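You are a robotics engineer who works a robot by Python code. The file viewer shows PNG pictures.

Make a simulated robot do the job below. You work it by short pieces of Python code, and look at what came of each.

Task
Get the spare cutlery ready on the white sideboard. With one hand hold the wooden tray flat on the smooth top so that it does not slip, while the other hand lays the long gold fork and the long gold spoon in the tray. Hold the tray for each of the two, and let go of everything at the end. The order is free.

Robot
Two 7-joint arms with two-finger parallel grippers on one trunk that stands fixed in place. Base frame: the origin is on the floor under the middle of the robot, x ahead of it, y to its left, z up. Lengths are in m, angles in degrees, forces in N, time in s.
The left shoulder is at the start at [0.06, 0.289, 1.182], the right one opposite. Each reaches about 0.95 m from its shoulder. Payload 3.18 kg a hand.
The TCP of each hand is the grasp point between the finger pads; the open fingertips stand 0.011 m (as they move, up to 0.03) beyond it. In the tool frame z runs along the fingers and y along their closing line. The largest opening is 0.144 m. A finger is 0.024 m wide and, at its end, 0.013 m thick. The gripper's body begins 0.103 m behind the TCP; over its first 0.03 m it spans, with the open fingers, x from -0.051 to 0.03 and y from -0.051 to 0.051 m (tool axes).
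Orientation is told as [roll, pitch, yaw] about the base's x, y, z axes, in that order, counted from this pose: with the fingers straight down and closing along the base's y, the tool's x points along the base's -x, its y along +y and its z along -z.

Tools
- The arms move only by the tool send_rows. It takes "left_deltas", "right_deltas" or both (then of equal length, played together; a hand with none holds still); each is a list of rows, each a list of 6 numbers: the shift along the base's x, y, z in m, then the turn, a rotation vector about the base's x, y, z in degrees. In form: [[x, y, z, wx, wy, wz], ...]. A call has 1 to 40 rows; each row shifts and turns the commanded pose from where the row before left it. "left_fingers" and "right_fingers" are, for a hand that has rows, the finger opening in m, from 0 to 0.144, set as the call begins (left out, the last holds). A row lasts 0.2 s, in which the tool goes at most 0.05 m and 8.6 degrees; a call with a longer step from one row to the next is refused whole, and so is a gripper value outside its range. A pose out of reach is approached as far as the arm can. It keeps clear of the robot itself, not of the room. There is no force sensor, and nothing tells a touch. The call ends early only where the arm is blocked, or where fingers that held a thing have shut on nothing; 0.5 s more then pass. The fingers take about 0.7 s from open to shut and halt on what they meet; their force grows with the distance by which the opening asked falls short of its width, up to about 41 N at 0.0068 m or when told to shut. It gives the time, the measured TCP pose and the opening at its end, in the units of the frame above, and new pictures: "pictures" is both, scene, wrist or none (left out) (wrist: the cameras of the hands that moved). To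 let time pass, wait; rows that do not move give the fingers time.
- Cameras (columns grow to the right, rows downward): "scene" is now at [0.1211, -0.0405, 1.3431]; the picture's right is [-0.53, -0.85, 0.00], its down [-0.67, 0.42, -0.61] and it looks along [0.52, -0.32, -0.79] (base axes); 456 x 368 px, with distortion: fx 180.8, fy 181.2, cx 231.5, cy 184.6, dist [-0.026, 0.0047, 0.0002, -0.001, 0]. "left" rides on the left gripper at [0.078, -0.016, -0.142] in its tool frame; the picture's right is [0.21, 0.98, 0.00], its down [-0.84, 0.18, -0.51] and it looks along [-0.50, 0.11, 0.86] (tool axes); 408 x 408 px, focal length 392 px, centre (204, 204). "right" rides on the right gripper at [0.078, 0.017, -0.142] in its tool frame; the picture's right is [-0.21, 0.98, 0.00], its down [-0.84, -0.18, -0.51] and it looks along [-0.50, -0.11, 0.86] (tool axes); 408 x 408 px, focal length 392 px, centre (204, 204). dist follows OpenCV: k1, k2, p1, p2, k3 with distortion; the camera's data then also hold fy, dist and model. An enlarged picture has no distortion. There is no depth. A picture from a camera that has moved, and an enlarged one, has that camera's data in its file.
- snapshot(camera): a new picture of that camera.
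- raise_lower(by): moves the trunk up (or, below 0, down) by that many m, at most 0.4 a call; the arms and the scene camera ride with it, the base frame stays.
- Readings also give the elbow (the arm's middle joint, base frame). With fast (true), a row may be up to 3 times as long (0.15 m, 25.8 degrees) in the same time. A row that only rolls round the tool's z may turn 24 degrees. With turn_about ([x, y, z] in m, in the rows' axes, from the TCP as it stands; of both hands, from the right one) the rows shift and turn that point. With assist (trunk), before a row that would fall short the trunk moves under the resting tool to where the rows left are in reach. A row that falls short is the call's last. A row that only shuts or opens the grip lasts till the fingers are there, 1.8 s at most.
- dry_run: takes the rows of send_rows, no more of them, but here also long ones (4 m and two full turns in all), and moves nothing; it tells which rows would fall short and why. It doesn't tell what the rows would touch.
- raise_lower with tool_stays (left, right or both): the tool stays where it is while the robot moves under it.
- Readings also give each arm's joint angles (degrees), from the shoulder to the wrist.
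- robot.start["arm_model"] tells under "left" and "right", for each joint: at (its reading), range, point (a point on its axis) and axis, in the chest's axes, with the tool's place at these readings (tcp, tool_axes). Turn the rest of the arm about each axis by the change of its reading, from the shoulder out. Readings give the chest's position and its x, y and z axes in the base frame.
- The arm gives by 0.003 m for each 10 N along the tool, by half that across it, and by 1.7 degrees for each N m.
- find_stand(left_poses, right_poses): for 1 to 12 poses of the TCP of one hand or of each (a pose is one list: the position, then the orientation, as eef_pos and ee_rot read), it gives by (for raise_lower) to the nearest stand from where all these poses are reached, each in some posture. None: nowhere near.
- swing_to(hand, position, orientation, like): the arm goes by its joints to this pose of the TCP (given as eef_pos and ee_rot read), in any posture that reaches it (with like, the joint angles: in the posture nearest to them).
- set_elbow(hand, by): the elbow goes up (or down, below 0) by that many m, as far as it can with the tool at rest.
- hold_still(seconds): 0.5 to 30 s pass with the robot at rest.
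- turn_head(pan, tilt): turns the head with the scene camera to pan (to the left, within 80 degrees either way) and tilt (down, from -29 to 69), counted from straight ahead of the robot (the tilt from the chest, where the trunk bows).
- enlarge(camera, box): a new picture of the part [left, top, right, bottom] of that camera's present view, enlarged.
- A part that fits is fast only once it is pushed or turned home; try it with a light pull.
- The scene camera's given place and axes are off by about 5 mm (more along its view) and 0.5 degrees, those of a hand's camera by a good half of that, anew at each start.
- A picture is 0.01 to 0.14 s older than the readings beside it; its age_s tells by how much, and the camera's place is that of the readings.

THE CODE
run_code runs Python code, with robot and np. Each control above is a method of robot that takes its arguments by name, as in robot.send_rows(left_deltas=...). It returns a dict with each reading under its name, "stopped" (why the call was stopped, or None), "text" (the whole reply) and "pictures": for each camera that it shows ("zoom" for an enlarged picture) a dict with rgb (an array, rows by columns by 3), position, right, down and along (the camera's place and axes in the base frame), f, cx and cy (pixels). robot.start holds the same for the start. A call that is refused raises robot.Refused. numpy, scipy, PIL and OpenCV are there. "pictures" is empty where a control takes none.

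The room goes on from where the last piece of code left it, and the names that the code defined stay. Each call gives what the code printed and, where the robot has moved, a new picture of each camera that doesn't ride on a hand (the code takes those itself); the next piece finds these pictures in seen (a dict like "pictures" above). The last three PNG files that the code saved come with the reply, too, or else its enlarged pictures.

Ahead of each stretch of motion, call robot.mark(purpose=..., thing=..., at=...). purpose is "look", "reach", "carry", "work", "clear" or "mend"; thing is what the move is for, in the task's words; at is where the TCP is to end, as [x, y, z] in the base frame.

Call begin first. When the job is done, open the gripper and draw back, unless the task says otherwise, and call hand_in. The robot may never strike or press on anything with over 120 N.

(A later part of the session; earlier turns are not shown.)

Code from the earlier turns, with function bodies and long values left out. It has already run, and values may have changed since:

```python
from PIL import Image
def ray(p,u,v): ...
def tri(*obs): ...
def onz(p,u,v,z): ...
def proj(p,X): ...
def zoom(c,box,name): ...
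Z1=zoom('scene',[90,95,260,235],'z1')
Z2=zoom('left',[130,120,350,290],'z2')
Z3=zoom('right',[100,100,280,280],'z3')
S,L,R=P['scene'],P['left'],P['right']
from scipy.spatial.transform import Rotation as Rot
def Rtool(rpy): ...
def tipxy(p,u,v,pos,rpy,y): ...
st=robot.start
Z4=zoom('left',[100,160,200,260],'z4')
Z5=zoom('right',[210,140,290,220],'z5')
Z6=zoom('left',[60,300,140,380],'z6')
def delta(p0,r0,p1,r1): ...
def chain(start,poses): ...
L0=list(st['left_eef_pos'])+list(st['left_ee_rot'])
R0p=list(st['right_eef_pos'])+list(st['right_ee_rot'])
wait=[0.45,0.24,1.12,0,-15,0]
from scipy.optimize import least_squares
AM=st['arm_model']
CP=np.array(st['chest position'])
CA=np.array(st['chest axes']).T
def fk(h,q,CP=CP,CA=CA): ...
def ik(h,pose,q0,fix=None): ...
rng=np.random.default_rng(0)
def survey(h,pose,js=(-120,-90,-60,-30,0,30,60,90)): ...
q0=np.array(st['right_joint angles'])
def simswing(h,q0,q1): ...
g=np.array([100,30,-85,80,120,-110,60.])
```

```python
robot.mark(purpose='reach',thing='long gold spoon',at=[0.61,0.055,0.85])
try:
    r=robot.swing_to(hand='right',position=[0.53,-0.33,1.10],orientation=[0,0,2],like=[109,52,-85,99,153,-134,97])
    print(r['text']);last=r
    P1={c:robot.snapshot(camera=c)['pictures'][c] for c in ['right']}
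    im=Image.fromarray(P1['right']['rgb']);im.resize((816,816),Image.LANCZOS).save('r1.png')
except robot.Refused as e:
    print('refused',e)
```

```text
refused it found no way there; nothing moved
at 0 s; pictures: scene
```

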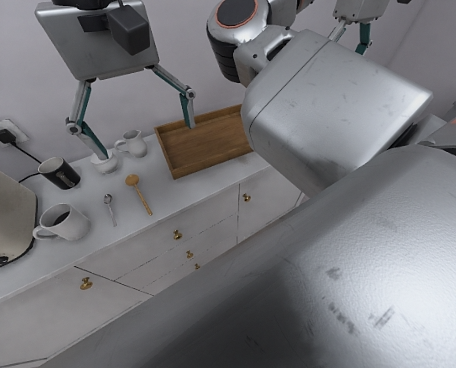

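```python
def fkb(h,Q):
    m=AM[h];n=len(Q);Rm=np.tile(np.eye(3),(n,1,1));t=np.zeros((n,3));pts=[]
    for i in range(7):
        p=np.array(m['point'][i]);a=np.array(m['axis'][i]);a=a/np.linalg.norm(a)
        pts.append(Rm@p+t)
        Ri=Rot.from_rotvec(a[None]*np.radians(Q[:,i]-m['at'][i])[:,None]).as_matrix()
        t=np.einsum('nij,nj->ni',Rm,p-Ri@p)+t;Rm=Rm@Ri
    tcp=Rm@np.array(m['tcp'])+t;Rt=Rm@np.array(m['tool_axes']).T
    return CP+tcp@CA.T,CA@Rt,[CP+p@CA.T for p in pts]
BOX=[([0.44,-0.92,0],[0.92,0.9,0.825]),([0.55,-0.58,0],[0.92,-0.06,0.87]),([0.92,-2,0],[2,2,3]),([0.51,-0.90,0],[0.67,-0.72,1.13]),([0.75,-0.85,0],[0.87,-0.73,1.16]),([0.72,-0.06,0],[0.92,0.35,0.95]),([0.48,0.19,0],[0.63,0.35,0.93]),([0.52,0.34,0],[0.85,0.6,1.08]),([-0.2,-0.17,0.5],[0.17,0.17,1.45])]
def sd(Pn):
    return np.min([np.linalg.norm(np.maximum(np.maximum(np.array(a)-Pn,Pn-np.array(b)),0),axis=-1) for a,b in BOX],axis=0)
def clear(T,Rt,pts):
    c=[]
    for s in (0.6,1): c.append(sd(pts[1]+(pts[3]-pts[1])*s)-0.075)
    for s in (0.33,0.66,1): c.append(sd(pts[3]+(pts[5]-pts[3])*s)-0.065)
    for v,rad in [([0,0.08,0.01],.015),([0,-0.08,0.01],.015),([0,0.1,-0.05],.02),([0,-0.1,-0.05],.02),([0,0,-0.13],.06),([0.078,0.017,-0.15],.04)]:
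        c.append(sd(T+Rt@np.array(v))-rad)
    return np.min(c,axis=0)
def seg(h,a,b,n=17):
    Q=a+(b-a)*np.linspace(0,1,n)[:,None];T,Rt,pts=fkb(h,Q)
    d=T[-1]-T[0];t=np.clip((T-T[0])@d/(d@d+1e-9),0,1);dev=np.linalg.norm(T-T[0]-t[:,None]*d,axis=1).max()
    sink=min(T[0,2],T[-1,2])-T[:,2].min()
    ln=np.linalg.norm(np.diff(T,axis=0),axis=1).sum()
    rot=np.degrees(Rot.from_matrix(Rt[1:]@Rt[:-1].transpose(0,2,1)).magnitude().sum())
    return dict(dev=dev,sink=sink,ln=ln,rot=rot,cl=clear(T,Rt,pts).min(),jt=np.abs(b-a).max(),el=np.linalg.norm(np.diff(pts[3],axis=0),axis=1).sum())
from scipy.optimize import minimize
qe,_=ik('right',[0.585,0.05,0.97,0,0,6],g,(2,-85))
lo,hi=np.array(AM['right']['range']).T
def cost(x):
    qs=[q0,*x.reshape(-1,7),qe];c=0
    for a,b in zip(qs[:-1],qs[1:]):
        s=seg('right',a,b)
        c+=s['ln']+s['rot']/500+s['jt']/1000+0.2*s['el']+20*(max(0,s['dev']-0.17)+max(0,s['sink']-0.035)+max(0,0.04-s['cl']))
    return c
import time
res=[];t0=time.time()
while time.time()-t0<40:
    x0=np.array([rng.uniform(0,110),rng.uniform(0,90),rng.uniform(-110,100),rng.uniform(60,130),rng.uniform(-30,160),rng.uniform(-60,60),rng.uniform(0,120)])
    s=minimize(lambda x:cost(x*50),x0/50,method='L-BFGS-B',bounds=list(zip((np.maximum(lo+5,[-99,-8,-200,0,-200,-200,-200]))/50,(hi-5)/50)),options=dict(maxiter=60,eps=1e-3))
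    res.append((s.fun,s.x*50))
res.sort(key=lambda a:a[0])
for f,x in res[:8]:
    print(round(f,2),x.round(0),fk('right',x)[0].round(2),fk('right',x)[1][:,2].round(2),[{k:round(float(v),2) for k,v in seg('right',a,b).items()} for a,b in [(q0,x),(x,qe)]])
print(len(res))
```

```text
3.29 [  5.  57. -35. 139.  -2. 152.  44.] [ 0.28 -0.45  1.19] [-0.06 -0.56  0.83] [{'dev': 0.17, 'sink': 0.01, 'ln': 0.46, 'rot': 177.28, 'cl': 0.06, 'jt': 99.58, 'el': 0.65}, {'dev': 0.17, 'sink': 0.03, 'ln': 0.97, 'rot': 226.93, 'cl': 0.02, 'jt': 268.52, 'el': 0.61}]
3.54 [  9.  28. -21. 112.  24.  82.   3.] [ 0.48 -0.35  1.17] [ 0.22 -0.2   0.95] [{'dev': 0.19, 'sink': 0.01, 'ln': 0.63, 'rot': 185.67, 'cl': 0.04, 'jt': 93.99, 'el': 0.6}, {'dev': 0.17, 'sink': 0.03, 'ln': 0.87, 'rot': 202.92, 'cl': 0.02, 'jt': 198.77, 'el': 0.54}]
3.68 [ 13.  35. -21. 106.  91.  70.  65.] [ 0.64 -0.49  1.02] [ 0.77 -0.54  0.35] [{'dev': 0.19, 'sink': 0.0, 'ln': 0.72, 'rot': 181.49, 'cl': 0.04, 'jt': 89.99, 'el': 0.59}, {'dev': 0.17, 'sink': 0.02, 'ln': 0.94, 'rot': 214.08, 'cl': 0.02, 'jt': 187.0, 'el': 0.53}]
3.71 [ 11.  16. -10. 106.  57.  41.  86.] [ 0.64 -0.38  1.09] [ 0.72 -0.27  0.64] [{'dev': 0.17, 'sink': 0.0, 'ln': 0.75, 'rot': 198.5, 'cl': 0.04, 'jt': 112.19, 'el': 0.58}, {'dev': 0.17, 'sink': 0.02, 'ln': 0.88, 'rot': 196.61, 'cl': 0.0, 'jt': 158.0, 'el': 0.51}]
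3.73 [ -1.  47. -38. 133.  85.  96.  30.] [ 0.5  -0.39  0.96] [ 0.88 -0.44  0.15] [{'dev': 0.18, 'sink': 0.0, 'ln': 0.76, 'rot': 202.06, 'cl': 0.04, 'jt': 104.41, 'el': 0.67}, {'dev': 0.14, 'sink': 0.03, 'ln': 0.81, 'rot': 206.98, 'cl': 0.01, 'jt': 212.8, 'el': 0.62}]
3.77 [ 10.  23. -11. 109. 106.  44.  86.] [ 0.68 -0.43  1.  ] [ 0.9  -0.35  0.25] [{'dev': 0.19, 'sink': 0.0, 'ln': 0.77, 'rot': 183.42, 'cl': 0.04, 'jt': 109.84, 'el': 0.59}, {'dev': 0.17, 'sink': 0.01, 'ln': 0.95, 'rot': 217.15, 'cl': 0.02, 'jt': 160.35, 'el': 0.53}]
3.84 [  7.  25. -34. 116.  20. 107.  14.] [ 0.42 -0.34  1.11] [ 0.2  -0.5   0.84] [{'dev': 0.14, 'sink': 0.0, 'ln': 0.52, 'rot': 171.04, 'cl': 0.04, 'jt': 98.51, 'el': 0.62}, {'dev': 0.17, 'sink': 0.04, 'ln': 0.9, 'rot': 209.64, 'cl': -0.01, 'jt': 223.98, 'el': 0.55}]
3.86 [ 12.  35. -23. 122.  81.  79.  94.] [ 0.57 -0.44  1.11] [ 0.68 -0.52  0.51] [{'dev': 0.19, 'sink': 0.0, 'ln': 0.68, 'rot': 180.07, 'cl': 0.06, 'jt': 91.66, 'el': 0.6}, {'dev': 0.17, 'sink': 0.02, 'ln': 0.92, 'rot': 221.79, 'cl': 0.01, 'jt': 195.82, 'el': 0.54}]
23
at 0 s; pictures: none, as the robot has not moved
```

```python
for z in [0.93,0.83,0.73,0.66]:
    out=[]
    for x in np.arange(0.68,0.92,0.02):
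        b=robot.find_stand(right_poses=[[float(x),-0.29,z,0,0,0]])['by'];out.append((round(x,2),b))
        if b is None: break
    print(z,[(float(a),b) for a,b in out])
```

```text
0.93 [(0.68, -0.2), (0.7, -0.2), (0.72, -0.2), (0.74, -0.2), (0.76, -0.2), (0.78, -0.2), (0.8, -0.2), (0.82, None)]
0.83 [(0.68, -0.2), (0.7, -0.2), (0.72, -0.2), (0.74, -0.2), (0.76, -0.2), (0.78, -0.2), (0.8, -0.2), (0.82, -0.2), (0.84, None)]
0.73 [(0.68, -0.2), (0.7, -0.2), (0.72, -0.2), (0.74, -0.2), (0.76, -0.2), (0.78, -0.2), (0.8, -0.2), (0.82, -0.2), (0.84, -0.2), (0.86, None)]
0.66 [(0.68, -0.2), (0.7, -0.2), (0.72, -0.2), (0.74, -0.2), (0.76, -0.2), (0.78, -0.2), (0.8, -0.2), (0.82, -0.2), (0.84, None)]
at 0 s; pictures: scene
```

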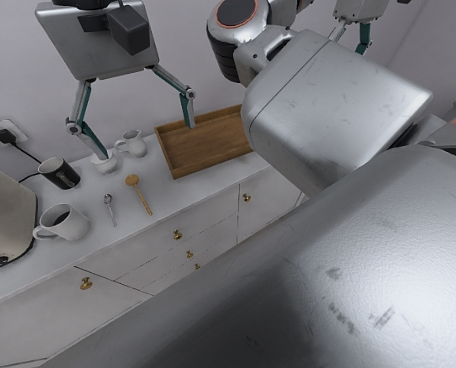

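```python
def ik2(h,pose,q0,j3,cp,ca,wide=True):
    Rt=Rtool(pose[3:])
    def f(q):
        p,Rm,_=fk(h,q,cp,ca)
        return [*(p-np.array(pose[:3]))*100,*Rot.from_matrix(Rm@Rt.T).as_rotvec()*30,(q[2]-j3)*0.1]
    s=least_squares(f,np.array(q0,float));return s.x,np.linalg.norm(s.fun)
cp2=np.array([0.13,0,0.98]);ca2=Rot.from_euler('y',20,degrees=True).as_matrix()
for pose in [[0.58,0.05,0.85,0,0,6],[0.58,0.05,0.92,0,0,6],[0.58,0.05,0.85,0,-20,6],[0.58,0.05,0.85,15,0,6]]:
    q=np.array([80,-30,0,70,90,150,150.]);print(pose)
    for j3 in [0,-15,-30,-40,-50,-60]:
        q,e=ik2('right',pose,q,j3,cp2,ca2);print('  ',q.round(0),round(e,2),fk('right',q,cp2,ca2)[2][3].round(2))
for pose in [[0.58,0.05,0.85,0,-25,6],[0.69,-0.17,0.86,0,-25,-40],[0.69,-0.17,0.92,0,-25,-40],[0.71,-0.14,0.86,0,-30,-5],[0.665,-0.087,0.86,0,-25,-5]]:
    q=np.array([100,-5,-90,64,-150,91,-139.]);print('left',pose)
    for j3 in [-80,-100]:
        q,e=ik2('left',pose,q,j3,cp2,ca2);print('  ',q.round(0),round(e,2),fk('left',q,cp2,ca2)[2][3].round(2))
```

```text
[0.58, 0.05, 0.85, 0, 0, 6]
   [ 74. -70.  22.  87.  15. 180.  78.] 2.75 [0.27 0.05 0.92]
   [ 70. -70.  17.  89.  16. 180.  78.] 3.95 [0.27 0.05 0.91]
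   [ 66. -70.  12.  90.  16. 180.  78.] 5.17 [0.26 0.05 0.9 ]
   [ 63. -70.   9.  91.  17. 180.  79.] 5.99 [0.26 0.05 0.9 ]
   [ 61. -70.   6.  92.  17. 180.  79.] 6.81 [0.26 0.05 0.9 ]
   [ 59. -69.   4.  93.  17. 180.  79.] 7.64 [0.25 0.05 0.89]
[0.58, 0.05, 0.92, 0, 0, 6]
   [ 93. -74.  37.  86.   9. 180.  77.] 5.06 [0.27 0.06 0.96]
   [ 87. -74.  31.  87.  10. 180.  77.] 6.17 [0.27 0.06 0.95]
   [ 81. -74.  24.  89.  10. 180.  77.] 7.28 [0.26 0.06 0.94]
   [ 77. -74.  20.  90.  11. 180.  77.] 8.02 [0.26 0.06 0.94]
   [ 74. -74.  16.  92.  11. 180.  77.] 8.77 [0.25 0.06 0.93]
   [ 70. -74.  12.  93.  11. 180.  77.] 9.52 [0.25 0.06 0.93]
[0.58, 0.05, 0.85, 0, -20, 6]
   [ 38. -90.  -0. 101. -53. 252.  18.] 0.25 [0.18 0.08 0.98]
   [ 25. -88. -15. 102. -50. 249.  19.] 0.0 [0.18 0.08 0.97]
   [  9. -89. -30. 102. -52. 251.  18.] 0.0 [0.18 0.08 0.98]
   [ -1. -89. -40. 102. -52. 252.  18.] 0.0 [0.18 0.08 0.98]
   [-12. -89. -50. 102. -53. 252.  18.] 0.0 [0.18 0.08 0.98]
   [-22. -89. -60. 102. -53. 252.  18.] 0.0 [0.18 0.08 0.98]
[0.58, 0.05, 0.85, 15, 0, 6]
   [ 76. -72.  29.  96.  25. 180.  75.] 3.8 [0.27 0.05 0.92]
   [ 71. -71.  24.  98.  25. 180.  76.] 4.96 [0.27 0.05 0.92]
   [ 67. -71.  18.  99.  26. 180.  76.] 6.13 [0.26 0.05 0.91]
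   [ 64. -71.  15. 100.  27. 180.  77.] 6.92 [0.26 0.05 0.9 ]
   [ 61. -71.  12. 101.  27. 180.  77.] 7.72 [0.25 0.05 0.9 ]
   [ 58. -71.   9. 102.  27. 180.  77.] 8.52 [0.25 0.05 0.9 ]
left [0.58, 0.05, 0.85, 0, -25, 6]
   [ 118.   18.  -80.  116. -150.  130. -126.] 0.0 [0.5  0.37 1.03]
   [ 138.   18. -100.  116. -122.  100. -107.] 0.0 [0.47 0.37 1.13]
left [0.69, -0.17, 0.86, 0, -25, -40]
   [ 117.   -7.  -80.   68. -131.   97. -173.] 0.0 [0.5  0.21 1.02]
   [ 131.   -7. -100.   68. -103.   78. -165.] 0.0 [0.48 0.21 1.1 ]
left [0.69, -0.17, 0.92, 0, -25, -40]
   [ 124.   -9.  -80.   64. -125.   99. -177.] 0.0 [0.49 0.2  1.07]
   [ 137.   -9. -100.   64.  -96.   81. -171.] 0.0 [0.47 0.2  1.13]
left [0.71, -0.14, 0.86, 0, -30, -5]
   [ 116.  -11.  -80.   69. -153.  112. -144.] 0.0 [0.5  0.19 1.02]
   [ 131.  -11. -100.   69. -122.   91. -131.] 0.0 [0.48 0.19 1.09]
left [0.665, -0.087, 0.86, 0, -25, -5]
   [ 117.   -1.  -80.   84. -149.  118. -142.] 0.0 [0.51 0.25 1.02]
   [ 134.   -1. -100.   84. -117.   93. -127.] 0.0 [0.48 0.25 1.12]
at 0 s; pictures: none, as the robot has not moved
```

```python
Z7=zoom('right',[0,170,230,400],'z7')
Z8=zoom('scene',[20,0,220,170],'z8')
for y in [-0.45,-0.42,-0.40,-0.38]:
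    Rs=[[0.56,-0.655,0.97,0,0,2],[0.58,-0.656,0.85,0,0,2],[0.585,-0.656,0.94,0,0,2],[0.71,y,0.94,0,0,-5],[0.71,y,0.86,0,0,-5],[0.71,y,0.93,0,0,-5],[0.70,-0.545,0.93,0,0,-5],[0.70,-0.545,0.865,0,0,-5],[0.62,-0.545,1.02,0,0,-5]]
    print(y,robot.dry_run(right_deltas=chain(R0p,Rs))['text'])
for pitch in [-20,-25,-30]:
  for roll,yaw,xy in [(0,-30,(0.703,-0.155)),(-10,-30,(0.703,-0.155)),(0,-15,(0.712,-0.14)),(-10,-15,(0.712,-0.145)),(0,-40,(0.695,-0.165))]:
    Rm=Rot.from_euler('z',yaw,degrees=True)*Rot.from_euler('x',roll,degrees=True)*Rot.from_euler('y',pitch,degrees=True);e=Rm.as_euler('xyz',degrees=True).tolist()
    Ls=[[0.65,-0.086,0.93,0,pitch,-5],[0.665,-0.087,0.86,0,pitch,-5],[0.65,-0.086,0.93,0,pitch,-5],[0.57,0.05,0.92,0,pitch,6],[0.575,0.05,0.85,0,pitch,6],[0.575,0.05,0.925,0,pitch,6],[*xy,0.925,*e],[*xy,0.86,*e]]
    print(pitch,roll,yaw,xy,robot.dry_run(left_deltas=chain(L0,Ls))['text'][:150])
```

```text
z7 (408, 408, 3) {'position': array([ 0.338 , -0.5292,  1.3022]), 'right': array([ 0.2095,  0.9778, -0.0015]), 'down': array([ 0.843 , -0.18  ,  0.5069]), 'along': array([ 0.4954, -0.1075, -0.862 ]), 'f': 695.0, 'cx': 361.9, 'cy': 60.3, 'age_s': 0.034}
z8 (373, 456, 3) {'position': array([ 0.1211, -0.0405,  1.3431]), 'right': array([-0.5275, -0.8496,  0.    ]), 'down': array([-0.6731,  0.4179, -0.6102]), 'along': array([ 0.5184, -0.3218, -0.7923]), 'f': 382.1, 'cx': 470.8, 'cy': 403.2, 'age_s': 0.017}
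-0.45 every row is in reach
-0.42 every row is in reach
-0.4 every row is in reach
-0.38 every row is in reach
-20 0 -30 (0.703, -0.155) left hand would fall short: row 7, 8 (row 7: the arm would meet the robot's body; short by 0.018 m and 3.0 degrees; the last pose is in reach with the
-20 -10 -30 (0.703, -0.155) left hand would fall short: row 7, 8 (row 7: joint 7 at its end (1 is at the shoulder); short by 0.014 m and 3.0 degrees; the last pose is in reach wi
-20 0 -15 (0.712, -0.14) left hand would fall short: row 7, 8 (row 7: the arm would meet the robot's body; short by 0.016 m and 1.0 degrees; the last pose is in reach with the
-20 -10 -15 (0.712, -0.145) every row is in reach
-20 0 -40 (0.695, -0.165) left hand would fall short: row 7, 8 (row 7: joint 7 at its end (1 is at the shoulder); short by 0.036 m and 6.0 degrees; the last pose is in reach wi
-25 0 -30 (0.703, -0.155) every row is in reach
-25 -10 -30 (0.703, -0.155) every row is in reach
-25 0 -15 (0.712, -0.14) every row is in reach
-25 -10 -15 (0.712, -0.145) every row is in reach
-25 0 -40 (0.695, -0.165) left hand would fall short: row 7, 8 (row 7: joint 7 at its end (1 is at the shoulder); short by 0.015 m and 3.0 degrees; another posture of the arm r
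-30 0 -30 (0.703, -0.155) every row is in reach
-30 -10 -30 (0.703, -0.155) every row is in reach
-30 0 -15 (0.712, -0.14) every row is in reach
-30 -10 -15 (0.712, -0.145) every row is in reach
-30 0 -40 (0.695, -0.165) every row is in reach
at 0 s; pictures: scene, z7.png, z8.png
```

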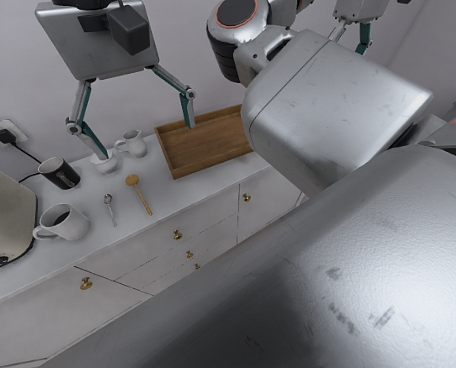

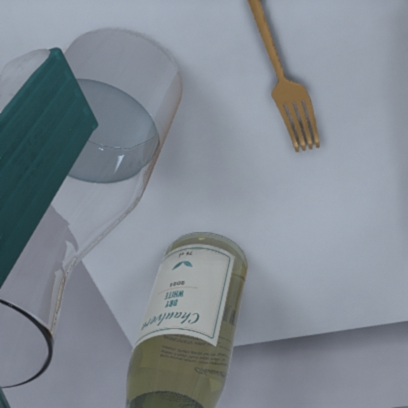

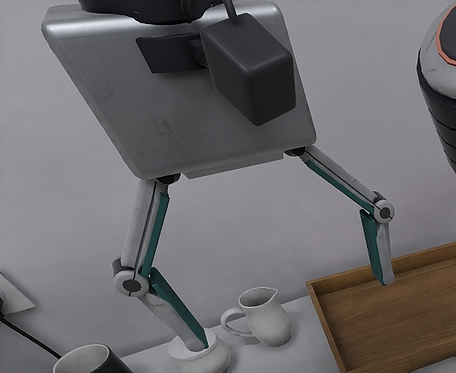

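```python
def circ(pts):
    pts=np.array(pts)[:,:2];A=np.c_[2*pts,np.ones(len(pts))];s=np.linalg.lstsq(A,(pts**2).sum(1),rcond=None)[0];return s[:2].round(3),round(float(np.sqrt(s[2]+s[:2]@s[:2])),3)
print('carafe base',circ([onz(Z7,u,v,0.825) for u,v in [(110,28),(150,38),(175,62),(182,85),(75,42)]]))
for z in [0.86,0.88,0.90]: print('water',z,circ([onz(Z7,u,v,z) for u,v in [(85,79),(130,95),(159,140),(140,173),(105,183),(70,176)]]))
for z in [1.03,1.06,1.09]: print('rim',z,circ([onz(Z7,u,v,z) for u,v in [(0,301),(30,316),(52,348),(35,377),(3,387)]]))
def toolx(p,u,v,pos,rpy,x):
    o,d=ray(p,u,v);Rm=Rtool(rpy);o=Rm.T@(o-np.array(pos));d=Rm.T@d
    return (o+d*(x-o[0])/d[0]).round(4)
for n,u,v,x in [('body bl',140,180,.03),('body br',315,142,.03),('body tl',43,25,.03),('body tr',279,10,.03),('knuckle l',132,286,.012),('knuckle r',385,212,.012),('tip l',207,349,.012),('tip r',385,286,.012),('root l',158,172,.012),('root r',298,143,.012)]:
    print(n,toolx(Z8,u,v,st['left_eef_pos'],st['left_ee_rot'],x))
```

```text
carafe base (array([ 0.59 , -0.782]), 0.047)
water 0.86 (array([ 0.613, -0.805]), 0.051)
water 0.88 (array([ 0.601, -0.793]), 0.048)
water 0.9 (array([ 0.588, -0.78 ]), 0.046)
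rim 1.03 (array([ 0.638, -0.828]), 0.042)
rim 1.06 (array([ 0.605, -0.795]), 0.038)
rim 1.09 (array([ 0.572, -0.762]), 0.033)
body bl [ 0.03    0.0427 -0.1054]
body br [ 0.03   -0.0479 -0.1062]
body tl [ 0.03    0.042  -0.1615]
body tr [ 0.03   -0.0485 -0.1599]
knuckle l [ 0.012   0.0817 -0.0465]
knuckle r [ 0.012  -0.0888 -0.048 ]
tip l [0.012  0.0693 0.0138]
tip r [ 0.012  -0.0767  0.0133]
root l [ 0.012   0.035  -0.1016]
root r [ 0.012  -0.0418 -0.1018]
at 0 s; pictures: none, as the robot has not moved
```

```python
from scipy.interpolate import CubicSpline
cmd={'left':list(L0),'right':list(R0p)}
def dense(poses,blend=0.04):
    # polyline through poses with rounded corners; returns positions, rotvecs (relative to the first)
    r0=Rot.from_euler('xyz',poses[0][3:],degrees=True)
    V=np.array([[*p[:3],*(Rot.from_euler('xyz',p[3:],degrees=True)*r0.inv()).as_rotvec(degrees=True)] for p in poses])
    out=[V[0]]
    for i in range(1,len(V)-1):
        la=np.linalg.norm(V[i,:3]-V[i-1,:3]);lb=np.linalg.norm(V[i+1,:3]-V[i,:3])
        a=V[i]+(V[i-1]-V[i])*min(0.5,blend/max(la,1e-6));b=V[i]+(V[i+1]-V[i])*min(0.5,blend/max(lb,1e-6))
        for t in np.linspace(0,1,15): out.append((1-t)**2*a+2*t*(1-t)*V[i]+t*t*b)
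    out.append(V[-1]);out=np.array(out);d=np.diff(out,axis=0)
    s=np.r_[0,np.cumsum(np.maximum(np.linalg.norm(d[:,:3],axis=1),np.linalg.norm(d[:,3:],axis=1)*0.05/8.6)+1e-9)]
    return out,s
def mkrows(out,s,n):
    t=np.linspace(0,1,n+1);u=(3*t**2-2*t**3)*s[-1]
    W=np.array([np.interp(u,s,out[:,k]) for k in range(6)]).T
    Rr=Rot.from_rotvec(W[:,3:],degrees=True)
    return np.c_[np.diff(W[:,:3],axis=0),(Rr[1:]*Rr[:-1].inv()).as_rotvec(degrees=True)].round(6).tolist()
def move(left=None,right=None,lf=None,rf=None,step=0.04,pictures='wrist',dry=False,nmin=2,blend=0.04):
    D={h:dense([cmd[h]]+p,blend) for h,p in (('left',left),('right',right)) if p}
    n=max(nmin,*[int(np.ceil(1.5*s[-1]/step)) for o,s in D.values()])
    kw={h+'_deltas':mkrows(o,s,n) for h,(o,s) in D.items()}
    t=robot.dry_run(**kw)['text']
    if dry or 'every row' not in t:
        print('DRY',n,t);return None
    if lf is not None: kw['left_fingers']=lf
    if rf is not None: kw['right_fingers']=rf
    r=robot.send_rows(pictures=pictures,**kw)
    for h,p in (('left',left),('right',right)):
        if p: cmd[h]=list(p[-1])
    print(n,'rows; stopped:',r['stopped']);print(r['text']);return r
def save(p,name,k=2):
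    im=Image.fromarray(p['rgb']);im.resize((im.width*k,im.height*k),Image.LANCZOS).save(name+'.png')
robot.mark(purpose='reach',thing='wooden tray (left hand) and long gold fork (right hand)',at=[0.665,-0.087,0.865])
r=move(left=[[0.635,-0.084,0.94,0,-25,-5]],right=[[0.575,-0.655,0.95,0,0,2]],lf=0.04,rf=0.035,step=0.042)
L1,R1=r['pictures']['left'],r['pictures']['right'];r1=r
save(L1,'l1');save(R1,'r1')
```

```text
12 rows; stopped: None
time_s: 3.1
left_eef_pos: [0.6348, -0.0848, 0.9406]
left_ee_rot: [0.0, -24.8, -5.2]
left_grip_width: 0.0406
left_joint angles: [95.8, -2.5, -96.3, 74.3, -136.9, 92.5, -132.6]
left_elbow: [0.4206, 0.2437, 1.1944]
right_eef_pos: [0.5753, -0.6558, 0.9508]
right_ee_rot: [-0.2, -0.1, 1.7]
right_grip_width: 0.0344
right_joint angles: [79.0, 9.3, 63.2, 62.4, 64.3, 137.8, 61.7]
right_elbow: [0.4083, -0.3737, 1.1109]
left joints allow a turn about the tool's z of: [50.0, -320.0]
right joints allow a turn about the tool's z of: [120.0, -280.0]
trunk travel left (down, up): [-0.263, 0.107]
chest position: [0.0405, -0.001, 1.1827]
chest axes: [[0.9988, 0.0, -0.0482], [0.0, 1.0, 0.0001], [0.0482, -0.0001, 0.9988]]
head pan, tilt: [-31.8, 52.4]
at 3 s; pictures: scene, l1.png, r1.png
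```

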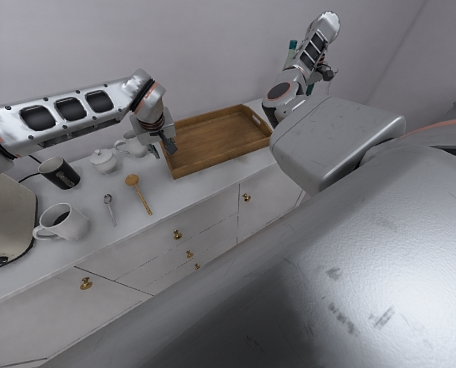

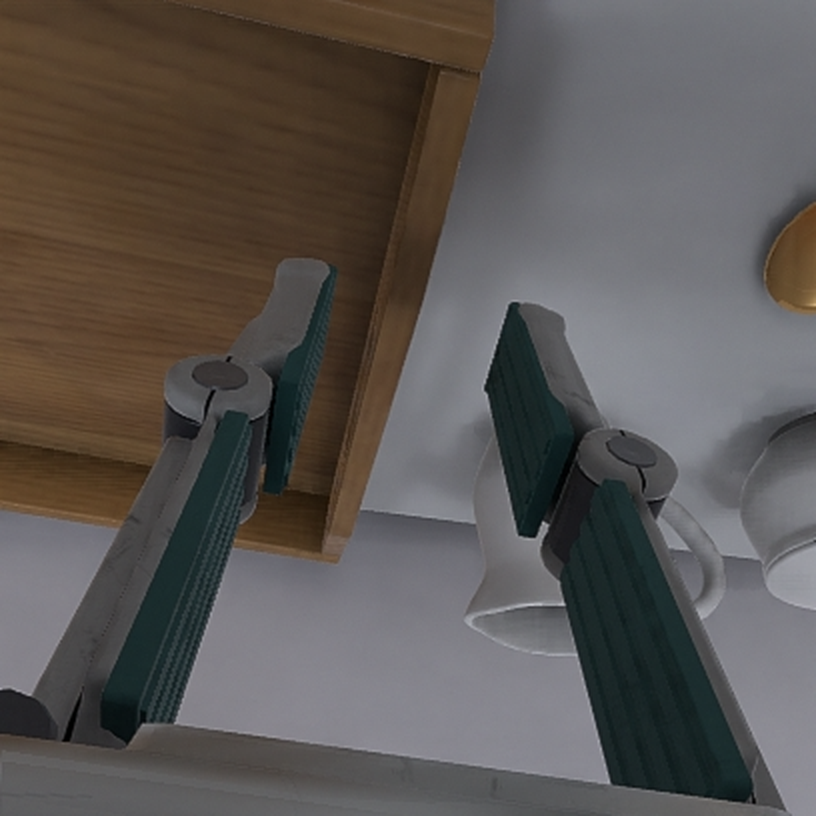

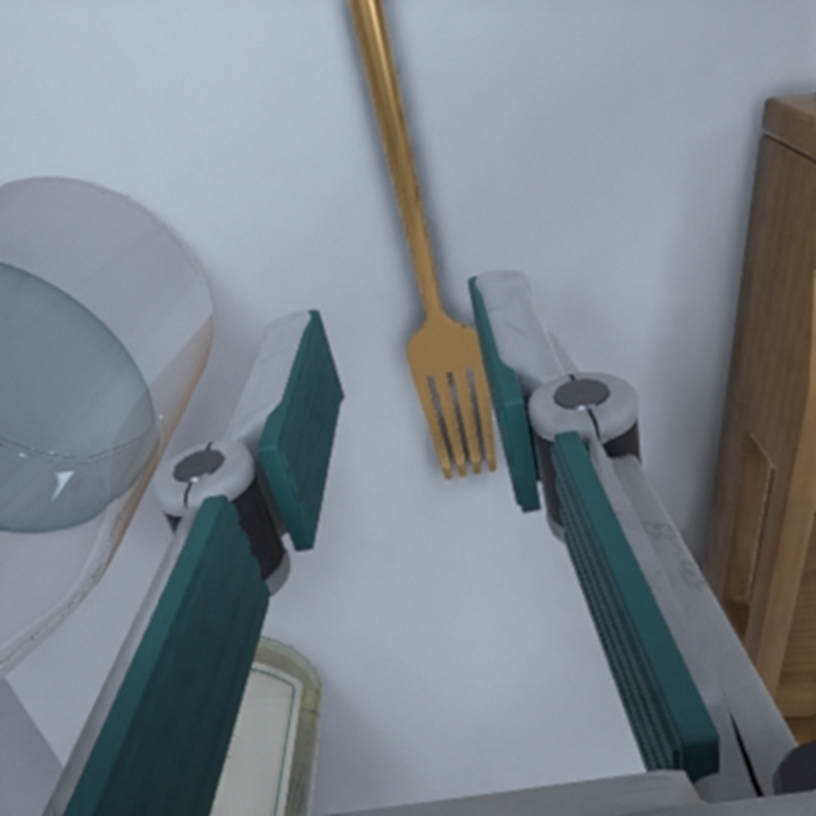

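```python
S1=seen['scene']
Z9=zoom('right',[165,120,295,250],'z9')
Z10=zoom('scene',[140,85,290,195],'z10')
Z11=zoom('left',[170,0,290,120],'z11')
print('inner near-left corner top',tri((L1,216,32),(Z4,185,199)))
print('outer joint top',tri((L1,240,37),(Z4,218,208)))
print('far-left outer top',tri((L1,169,281),(Z6,263,290)))
print('far-left inner floor',tri((L1,164.5,247),(Z6,256,178)))
print('near right bottom',tri((R1,383,49.5),(Z5,122,120)))
print('fork tine 1',tri((R1,224,239.5),(Z3,153,353)),'tine 4',tri((R1,246.5,236),(Z3,180,348)))
print('fork neck',tri((R1,217,157),(Z3,134,258)),'slot root',tri((R1,225,186),(Z3,149,291)))
for u,v,y in [(256,151.5,.0203),(242.5,194.5,.0203),(168.5,134,-.0203)]: print('L',tipxy(L1,u,v,r1['left_eef_pos'],r1['left_ee_rot'],y))
for u,v,y in [(159.5,155.5,-.0172),(172,198.5,-.0172),(234.5,140,.0172)]: print('R',tipxy(R1,u,v,r1['right_eef_pos'],r1['right_ee_rot'],y))
for u,v,x in [(256,151.5,.012),(242.5,194.5,-.012),(168.5,134,.012)]: print('L',toolx(L1,u,v,r1['left_eef_pos'],r1['left_ee_rot'],x))
for u,v,x in [(159.5,155.5,.012),(172,198.5,-.012),(234.5,140,.012)]: print('R',toolx(R1,u,v,r1['right_eef_pos'],r1['right_ee_rot'],x))
```

```text
z9 (408, 408, 3) {'position': array([ 0.496 , -0.6404,  1.0928]), 'right': array([ 0.1785,  0.984 , -0.0042]), 'down': array([ 0.846 , -0.1513,  0.5113]), 'along': array([ 0.5023, -0.0948, -0.8594]), 'f': 1229.6, 'cx': 122.4, 'cy': 263.6, 'age_s': 0.048}
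z10 (373, 456, 3) {'position': array([ 0.1212, -0.0407,  1.3427]), 'right': array([-5.275e-01, -8.496e-01, -1.000e-04]), 'down': array([-0.6731,  0.418 , -0.6101]), 'along': array([ 0.5184, -0.3218, -0.7923]), 'f': 543.0, 'cx': 278.0, 'cy': 321.7, 'age_s': 0.031}
z11 (408, 408, 3) {'position': array([ 0.505 , -0.0909,  1.037 ]), 'right': array([-0.102 ,  0.9911, -0.0855]), 'down': array([0.5667, 0.1285, 0.8139]), 'along': array([ 0.8176,  0.0345, -0.5747]), 'f': 1332.1, 'cx': 115.6, 'cy': 693.6, 'age_s': 0.019}
inner near-left corner top (array([ 0.6383, -0.089 ,  0.8161]), [0.0004, 0.0004])
outer joint top (array([ 0.6201, -0.0766,  0.8473]), [0.0005, 0.0005])
far-left outer top (array([ 0.9054, -0.1028,  0.8632]), [0.0004, 0.0004])
far-left inner floor (array([ 0.895 , -0.1132,  0.8281]), [0.0002, 0.0002])
near right bottom (array([ 0.5587, -0.5366,  0.8266]), [0.0, 0.0])
fork tine 1 (array([ 0.6793, -0.6585,  0.8397]), [0.0003, 0.0003]) tine 4 (array([ 0.6799, -0.6405,  0.8386]), [0.0003, 0.0003])
fork neck (array([ 0.6107, -0.653 ,  0.8326]), [0.0003, 0.0003]) slot root (array([ 0.6362, -0.6506,  0.832 ]), [0.0005, 0.0005])
L [0.0133 0.0203 0.024 ]
L [-0.0101  0.0203  0.025 ]
L [ 0.0029 -0.0203  0.0511]
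R [ 0.0134 -0.0172  0.0204]
R [-0.0092 -0.0172  0.0202]
R [ 0.0653  0.0172 -0.109 ]
L [0.012  0.0211 0.0274]
L [-0.012   0.0211  0.0286]
L [ 0.012  -0.02    0.0273]
R [ 0.012 -0.018  0.024]
R [-0.012  -0.0183  0.0254]
R [0.012  0.017  0.0247]
at 3 s; pictures: z9.png, z10.png, z11.png
```

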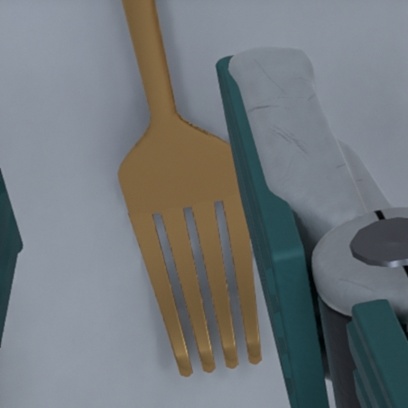

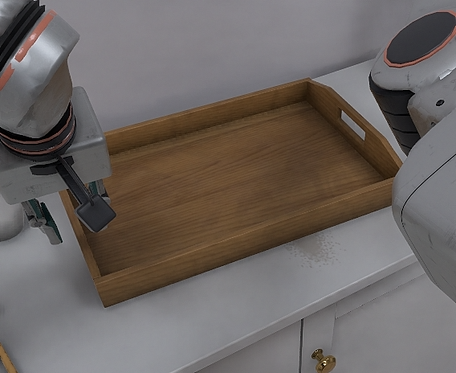

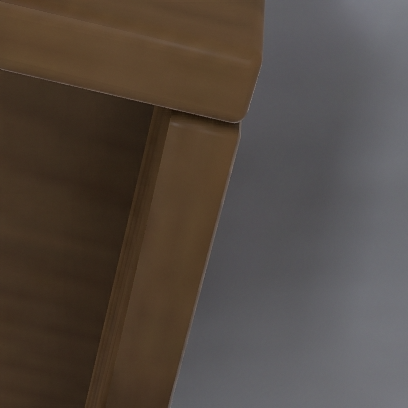

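```python
Z12=zoom('right',[120,125,250,285],'z12')
Z13=zoom('left',[120,115,290,285],'z13')
Z14=zoom('scene',[230,100,285,155],'z14')
for n,p in [('z12',Z12),('z13',Z13),('z14',Z14)]: save(p,n)
```

```text
z12 (408, 408, 3) {'position': array([ 0.496 , -0.6404,  1.0928]), 'right': array([ 0.1785,  0.984 , -0.0042]), 'down': array([ 0.846 , -0.1513,  0.5113]), 'along': array([ 0.5023, -0.0948, -0.8594]), 'f': 999.1, 'cx': 252.4, 'cy': 201.4, 'age_s': 0.048}
z13 (408, 408, 3) {'position': array([ 0.505 , -0.0909,  1.037 ]), 'right': array([-0.102 ,  0.9911, -0.0855]), 'down': array([0.5667, 0.1285, 0.8139]), 'along': array([ 0.8176,  0.0345, -0.5747]), 'f': 940.3, 'cx': 201.6, 'cy': 213.6, 'age_s': 0.019}
z14 (373, 456, 3) {'position': array([ 0.1212, -0.0407,  1.3427]), 'right': array([-5.275e-01, -8.496e-01, -1.000e-04]), 'down': array([-0.6731,  0.418 , -0.6101]), 'along': array([ 0.5184, -0.3218, -0.7923]), 'f': 1211.5, 'cx': 52.1, 'cy': 570.5, 'age_s': 0.031}
at 3 s; pictures: z12.png, z13.png, z14.png
```

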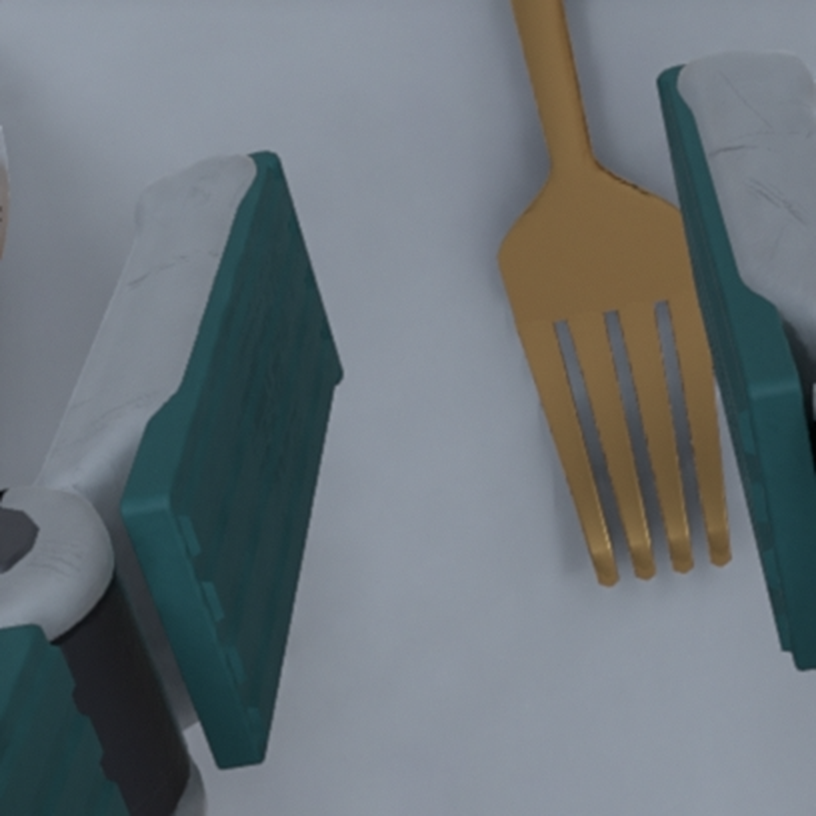

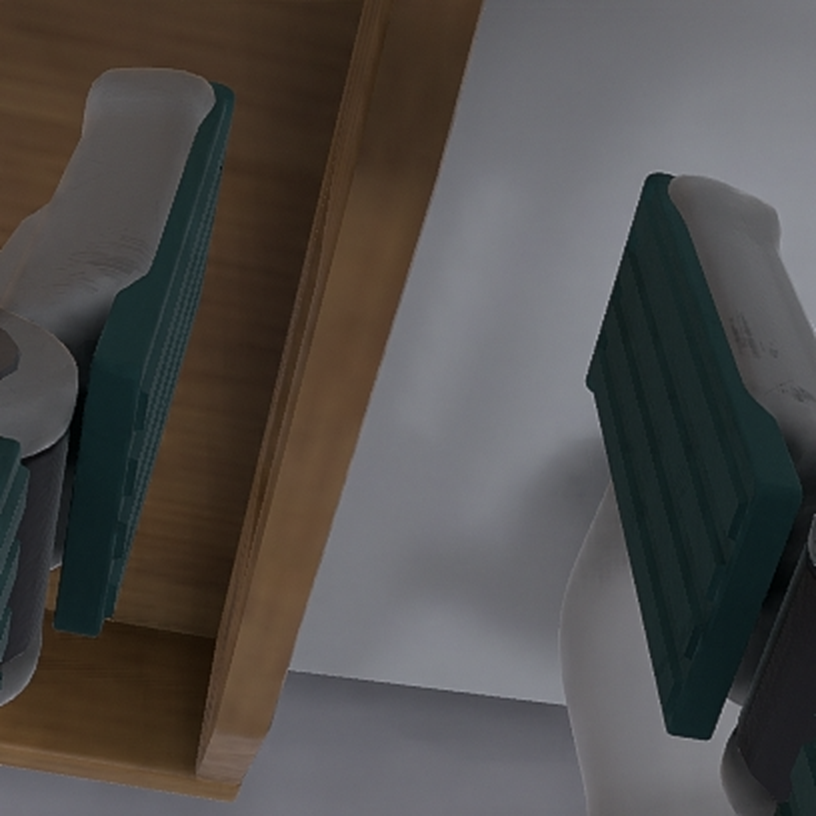

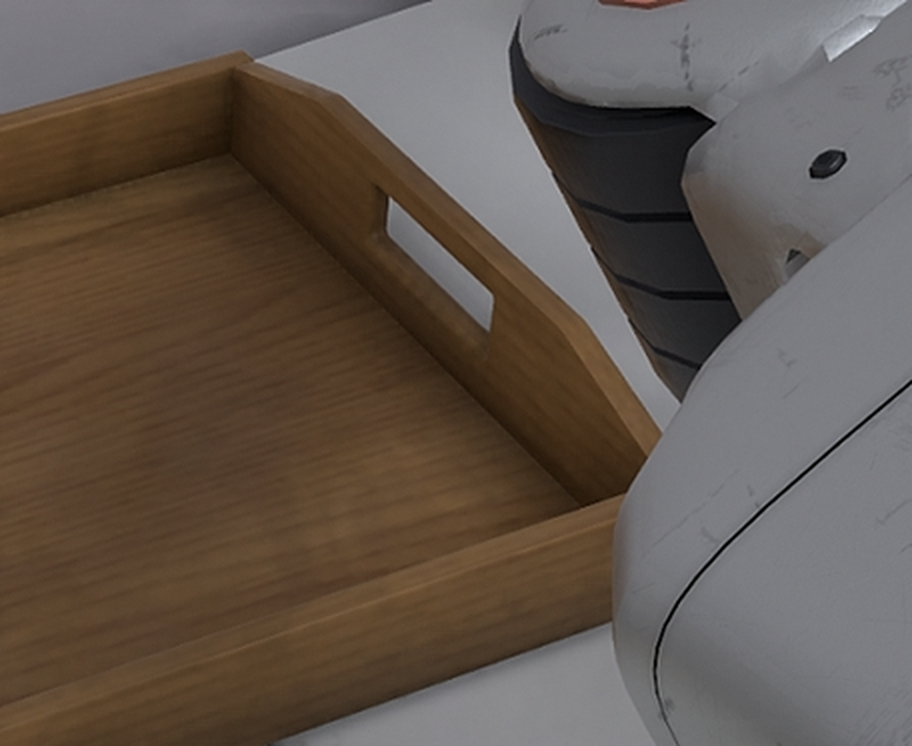

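```python
def corr(p,e):
    A=np.c_[p['right'],p['down'],p['along']];q=dict(p)
    q['position']=p['position']+A@e[:3];B=A@Rot.from_rotvec(e[3:]).as_matrix()
    q['right'],q['down'],q['along']=B.T;return q
TN=['cx','cy','yaw','a','b','z0','h','t','fl','H','k','tipo','tipc','hw']
T0=[0.735,-0.32,-0.085,0.153,0.231,0.823,0.042,0.01,0.006,0.06,0.095,0.011,0.029,0.012]
FREE={'knob':[0.455,-0.325,0.671],'tine1':[0.679,-0.658,0.84],'tine4':[0.68,-0.64,0.84],'neck':[0.61,-0.653,0.83],'slot':[0.636,-0.65,0.83],'sh':[0.62,-0.665,0.83],'send':[0.496,0.04,0.828],'bowl':[0.675,0.06,0.83],'tend':[0.51,0.145,0.83],'spout':[0.82,-0.04,0.9]}
OBS=[('left',Z4,241,117,'nlb'),('scene',Z1,228,226,'nlb'),('scene',Z10,104,307,'nlb'),
('left',Z4,219,206,'nlj'),('left',Z11,243,121,'nlj'),
('left',Z6,263,290,'flt'),('left',Z13,118,400.5,'flt'),('scene',Z1,174.5,88,'flt'),
('left',Z6,256,178,'flf'),('left',Z13,108.5,319.5,'flf'),
('right',Z5,122,120,'nrb'),('right',R1,383,49.5,'nrb'),('right',Z5,135,230,'nrj'),
('right',R,251.5,344,'frt'),('scene',Z14,121.5,25.5,'frt'),('scene',Z14,115.5,76,'frf'),
('scene',Z14,170,46,'frk'),('scene',Z14,293,160,'nrk'),('left',Z13,218,90,'nlk'),
('left',L,14.5,22,'knob'),('right',R,356,30.5,'knob'),
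('right',Z12,304.5,293,'tine1'),('right',Z3,153,353,'tine1'),('right',Z12,360.5,283,'tine4'),('right',Z3,180,348,'tine4'),
('right',Z12,286,83,'neck'),('right',Z3,134,259,'neck'),('right',Z12,306,156,'slot'),('right',Z3,149,290,'slot'),('right',Z12,249,129,'sh'),('right',Z3,120.5,279,'sh'),
('scene',Z1,167,319,'send'),('left',Z2,245,78,'send'),('scene',Z1,116.5,227,'bowl'),('left',Z2,204.5,291,'bowl'),('scene',Z1,71,349,'tend'),('left',Z2,385,134,'tend'),
('left',L,150,355,'spout'),('left',L1,232.5,309.5,'spout'),('scene',Z1,140,97,'spout')]
TIPS=[('left',L,376,191.5,st,1,1,'o'),('left',L,353.5,234,st,-1,1,'o'),('left',L,37.5,124.5,st,1,-1,'o'),('left',L,37.5,177.5,st,-1,-1,'o'),
('right',R,374,129,st,1,1,'o'),('right',R,374,181,st,-1,1,'o'),('right',R,34,197.5,st,1,-1,'o'),('right',R,55,240,st,-1,-1,'o'),
('left',Z13,324,86,r1,1,1,'c'),('left',Z13,293,192,r1,-1,1,'c'),('left',Z13,117.5,43,r1,1,-1,'c'),
('right',Z12,138,75.5,r1,1,-1,'c'),('right',Z12,172,188,r1,-1,-1,'c'),('right',Z12,327.5,35,r1,1,1,'c')]
def tw(T,u,v,z):
    c,s=np.cos(T['yaw']),np.sin(T['yaw']);return np.array([T['cx']+c*u-s*v,T['cy']+s*u+c*v,T['z0']+z])
def unpack(x):
    T=dict(zip(TN,x));n=len(TN);E={c:x[n+6*i:n+6*i+6] for i,c in enumerate(['scene','left','right'])}
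    F={k:x[n+18+3*i:n+21+3*i] for i,k in enumerate(FREE)};a,b,t=T['a'],T['b'],T['t']
    F.update(nlb=tw(T,-a,b,0),nlj=tw(T,-a+t,b,T['h']),flt=tw(T,a,b,T['h']),flf=tw(T,a-t,b-t,T['fl']),nrb=tw(T,-a,-b,0),nrj=tw(T,-a+t,-b,T['h']),frt=tw(T,a,-b,T['h']),frf=tw(T,a-t,-b+t,T['fl']),frk=tw(T,T['k'],-b,T['H']),nrk=tw(T,-T['k'],-b,T['H']),nlk=tw(T,-T['k'],b,T['H']))
    return T,E,F
def resid(x):
    T,E,F=unpack(x);e=[]
    for c,p,u,v,n in OBS: e+=list((proj(corr(p,E[c]),F[n])-[u,v])/p['f']/0.0018)
    for c,p,u,v,rd,sx,sy,k in TIPS:
        X=np.array(rd[c+'_eef_pos'])+Rtool(rd[c+'_ee_rot'])@np.array([sx*T['hw'],sy*rd[c+'_grip_width']/2,T['tip'+k]])
        e+=list((proj(corr(p,E[c]),X)-[u,v])/p['f']/0.004)
    for c,sg in [('scene',1),('left',.55),('right',.55)]: e+=list(E[c]/np.array([.004,.004,.007,.007,.007,.007])/sg)
    e+=[(T['t']-0.01)/0.002,(T['tipo']-0.011)/0.001,(T['tipc']-0.0295)/0.001,(T['hw']-0.012)/0.0005]
    return np.array(e)
def fit():
    global T,E,F
    s=least_squares(resid,np.r_[T0,np.zeros(18),np.concatenate(list(FREE.values()))],x_scale=0.01,loss='soft_l1')
    T,E,F=unpack(s.x);sg=np.sqrt(np.diag(np.linalg.inv(s.jac.T@s.jac)))
    print({k:(round(float(v),4),round(float(q),4)) for (k,v),q in zip(T.items(),sg)});print({k:v.round(4).tolist() for k,v in E.items()});print({k:v.round(4).tolist() for k,v in F.items()})
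    print('rms',np.sqrt(np.mean(s.fun**2)),[(o[0],o[4],s.fun[2*i:2*i+2].round(1).tolist()) for i,o in enumerate(OBS) if np.abs(s.fun[2*i:2*i+2]).max()>1.5])
fit()
Zc=corr(Z3,E['right']);print('fork end',onz(Zc,58,46,T['z0']+0.005))
Rc=corr(R1,E['right'])
for u1,u2,v in [(174,191,0),(186,201,50),(198,210,100),(208,218,140)]: print(onz(Rc,u1,v,T['z0']+.005),onz(Rc,u2,v,T['z0']+.005))
```

```text
{'cx': (0.7319, 0.0017), 'cy': (-0.3197, 0.0006), 'yaw': (-0.0897, 0.0018), 'a': (0.153, 0.0013), 'b': (0.2295, 0.0006), 'z0': (0.8211, 0.002), 'h': (0.0432, 0.0019), 't': (0.0103, 0.0008), 'fl': (0.0096, 0.002), 'H': (0.0624, 0.0022), 'k': (0.0804, 0.0013), 'tipo': (0.0096, 0.0011), 'tipc': (0.0293, 0.0009), 'hw': (0.0119, 0.0003)}
{'scene': [0.0002, 0.0014, -0.0103, 0.0034, -0.0036, -0.0008], 'left': [-0.0005, -0.0001, 0.0011, -0.0012, -0.0032, 0.0001], 'right': [0.0006, -0.0028, 0.0033, -0.0003, 0.0023, 0.0023]}
{'knob': [0.4547, -0.3253, 0.6757], 'tine1': [0.6803, -0.6571, 0.834], 'tine4': [0.6816, -0.6393, 0.8315], 'neck': [0.6114, -0.6514, 0.8276], 'slot': [0.638, -0.6495, 0.8234], 'sh': [0.6252, -0.6646, 0.8252], 'send': [0.5004, 0.0415, 0.8151], 'bowl': [0.6788, 0.0588, 0.8244], 'tend': [0.5193, 0.1517, 0.8175], 'spout': [0.8149, -0.047, 0.9208], 'nlb': [0.6, -0.0774, 0.8211], 'nlj': [0.6103, -0.0783, 0.8643], 'flt': [0.9048, -0.1048, 0.8643], 'flf': [0.8936, -0.1142, 0.8307], 'nrb': [0.5589, -0.5346, 0.8211], 'nrj': [0.5692, -0.5355, 0.8643], 'frt': [0.8637, -0.562, 0.8643], 'frf': [0.8544, -0.5507, 0.8307], 'frk': [0.7914, -0.5555, 0.8835], 'nrk': [0.6312, -0.5411, 0.8835], 'nlk': [0.6723, -0.0839, 0.8835]}
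rms 0.5456431327833451 [('scene', 'flt', [-1.7, -0.5])]
fork end [ 0.4707 -0.6559  0.8261]
[ 0.5069 -0.6602  0.8261] [ 0.5087 -0.6503  0.8261]
[ 0.5357 -0.6589  0.8261] [ 0.5374 -0.6495  0.8261]
[ 0.5682 -0.6573  0.8261] [ 0.5697 -0.6494  0.8261]
[ 0.5975 -0.6557  0.8261] [ 0.5988 -0.6487  0.8261]
at 3 s; pictures: none, as the robot has not moved
```

```python
robot.mark(purpose='reach',thing='wooden tray (left hand) and long gold fork (right hand)',at=[0.672,-0.089,0.873])
r=move(left=[[0.672,-0.0885,0.873,0,-25,-5]],right=[[0.572,-0.6526,0.88,0,0,2],[0.572,-0.6526,0.8495,0,0,2]],rf=0.026,step=0.028)
if r:
    L2,R2=r['pictures']['left'],r['pictures']['right'];r2=r
    save(L2,'l2');save(R2,'r2')
```

```text
6 rows; stopped: None
time_s: 5.7
left_eef_pos: [0.6741, -0.0892, 0.8729]
left_ee_rot: [-0.2, -25.1, -5.0]
left_grip_width: 0.0406
left_joint angles: [88.0, -6.3, -97.3, 61.8, -138.9, 84.9, -135.7]
left_elbow: [0.4147, 0.2185, 1.1464]
right_eef_pos: [0.5725, -0.6536, 0.8565]
right_ee_rot: [-1.2, -0.5, 1.7]
right_grip_width: 0.0261
right_joint angles: [68.3, 8.8, 63.1, 62.6, 80.8, 127.8, 71.6]
right_elbow: [0.3905, -0.3727, 1.0475]
left joints allow a turn about the tool's z of: [40.0, -320.0]
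right joints allow a turn about the tool's z of: [100.0, -250.0]
trunk travel left (down, up): [-0.263, 0.107]
chest position: [0.0398, 0.0007, 1.1832]
chest axes: [[0.9989, 0.0, -0.0466], [0.0, 1.0, -0.001], [0.0466, 0.001, 0.9989]]
head pan, tilt: [-31.8, 52.4]
at 6 s; pictures: scene, l2.png, r2.png
```

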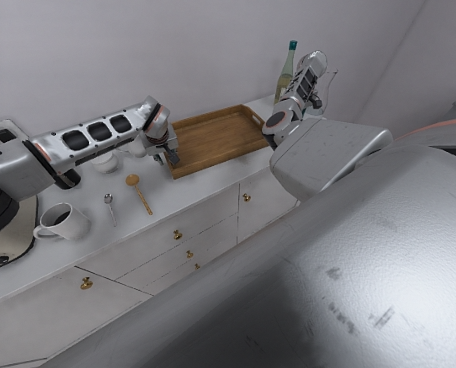

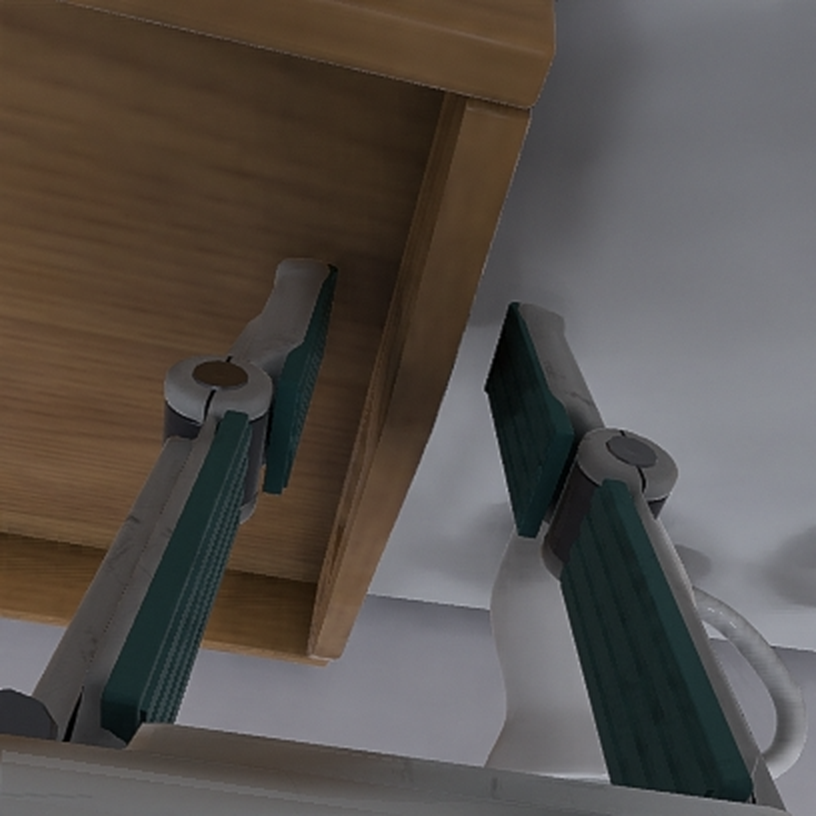

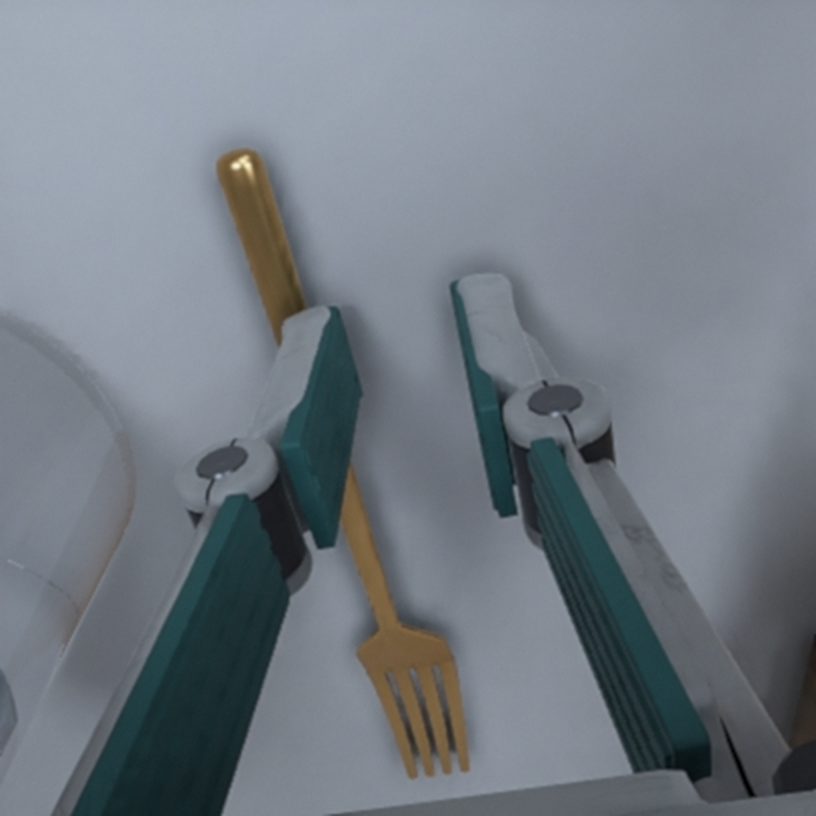

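```python
Rc=corr(R2,E['right'])
print('end',onz(Rc,119,75,0.826),'neck',onz(Rc,195,313,0.8276),'tine1',onz(Rc,207,389.5,0.834),'tine4',onz(Rc,232.5,385.5,0.833))
print('carafe now',circ([onz(Rc,u,v,0.823) for u,v in [(2,156),(30,175),(52,200),(64,225)]]),[onz(Rc,u,v,0.823) for u,v in [(2,156),(30,175),(52,200),(64,225)]])
Rc1=corr(R1,E['right']);print('carafe before',circ([onz(Rc1,u,v,0.823) for u,v in [(2,92),(25,88),(60,98),(90,122),(104,145)]]))
R2b=robot.snapshot(camera='right');print(R2b['text']);R2b=R2b['pictures']['right'];print(R2b['position'],R2['position'],R2['age_s'])
save(R2b,'r2b')
Z15=zoom('right',[100,120,280,300],'z15');save(Z15,'z15')
Z16=zoom('scene',[255,30,355,140],'z16');save(Z16,'z16')
```

```text
end [ 0.5248 -0.679   0.826 ] neck [ 0.6652 -0.6741  0.8276] tine1 [ 0.7302 -0.6785  0.834 ] tine4 [ 0.7302 -0.6613  0.833 ]
carafe now (array([ 0.588, -0.781]), 0.051) [array([ 0.5516, -0.7455,  0.823 ]), array([ 0.5635, -0.7365,  0.823 ]), array([ 0.5788, -0.7312,  0.823 ]), array([ 0.5944, -0.7308,  0.823 ])]
carafe before (array([ 0.59 , -0.781]), 0.051)
taken
[ 0.4939 -0.6358  0.9969] [ 0.4939 -0.6358  0.9969] 0.021
z15 (408, 408, 3) {'position': array([ 0.4939, -0.6358,  0.9969]), 'right': array([ 0.1791,  0.9837, -0.0158]), 'down': array([ 0.8424, -0.145 ,  0.5191]), 'along': array([ 0.5083, -0.1063, -0.8546]), 'f': 888.1, 'cx': 235.7, 'cy': 190.4, 'age_s': 0.021}
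z16 (373, 456, 3) {'position': array([ 0.1198, -0.0393,  1.3434]), 'right': array([-5.274e-01, -8.496e-01,  4.000e-04]), 'down': array([-0.6725,  0.4173, -0.6112]), 'along': array([ 0.5192, -0.3226, -0.7914]), 'f': 590.9, 'cx': -18.4, 'cy': 518.2, 'age_s': 0.037}
at 6 s; pictures: r2b.png, z15.png, z16.png
```

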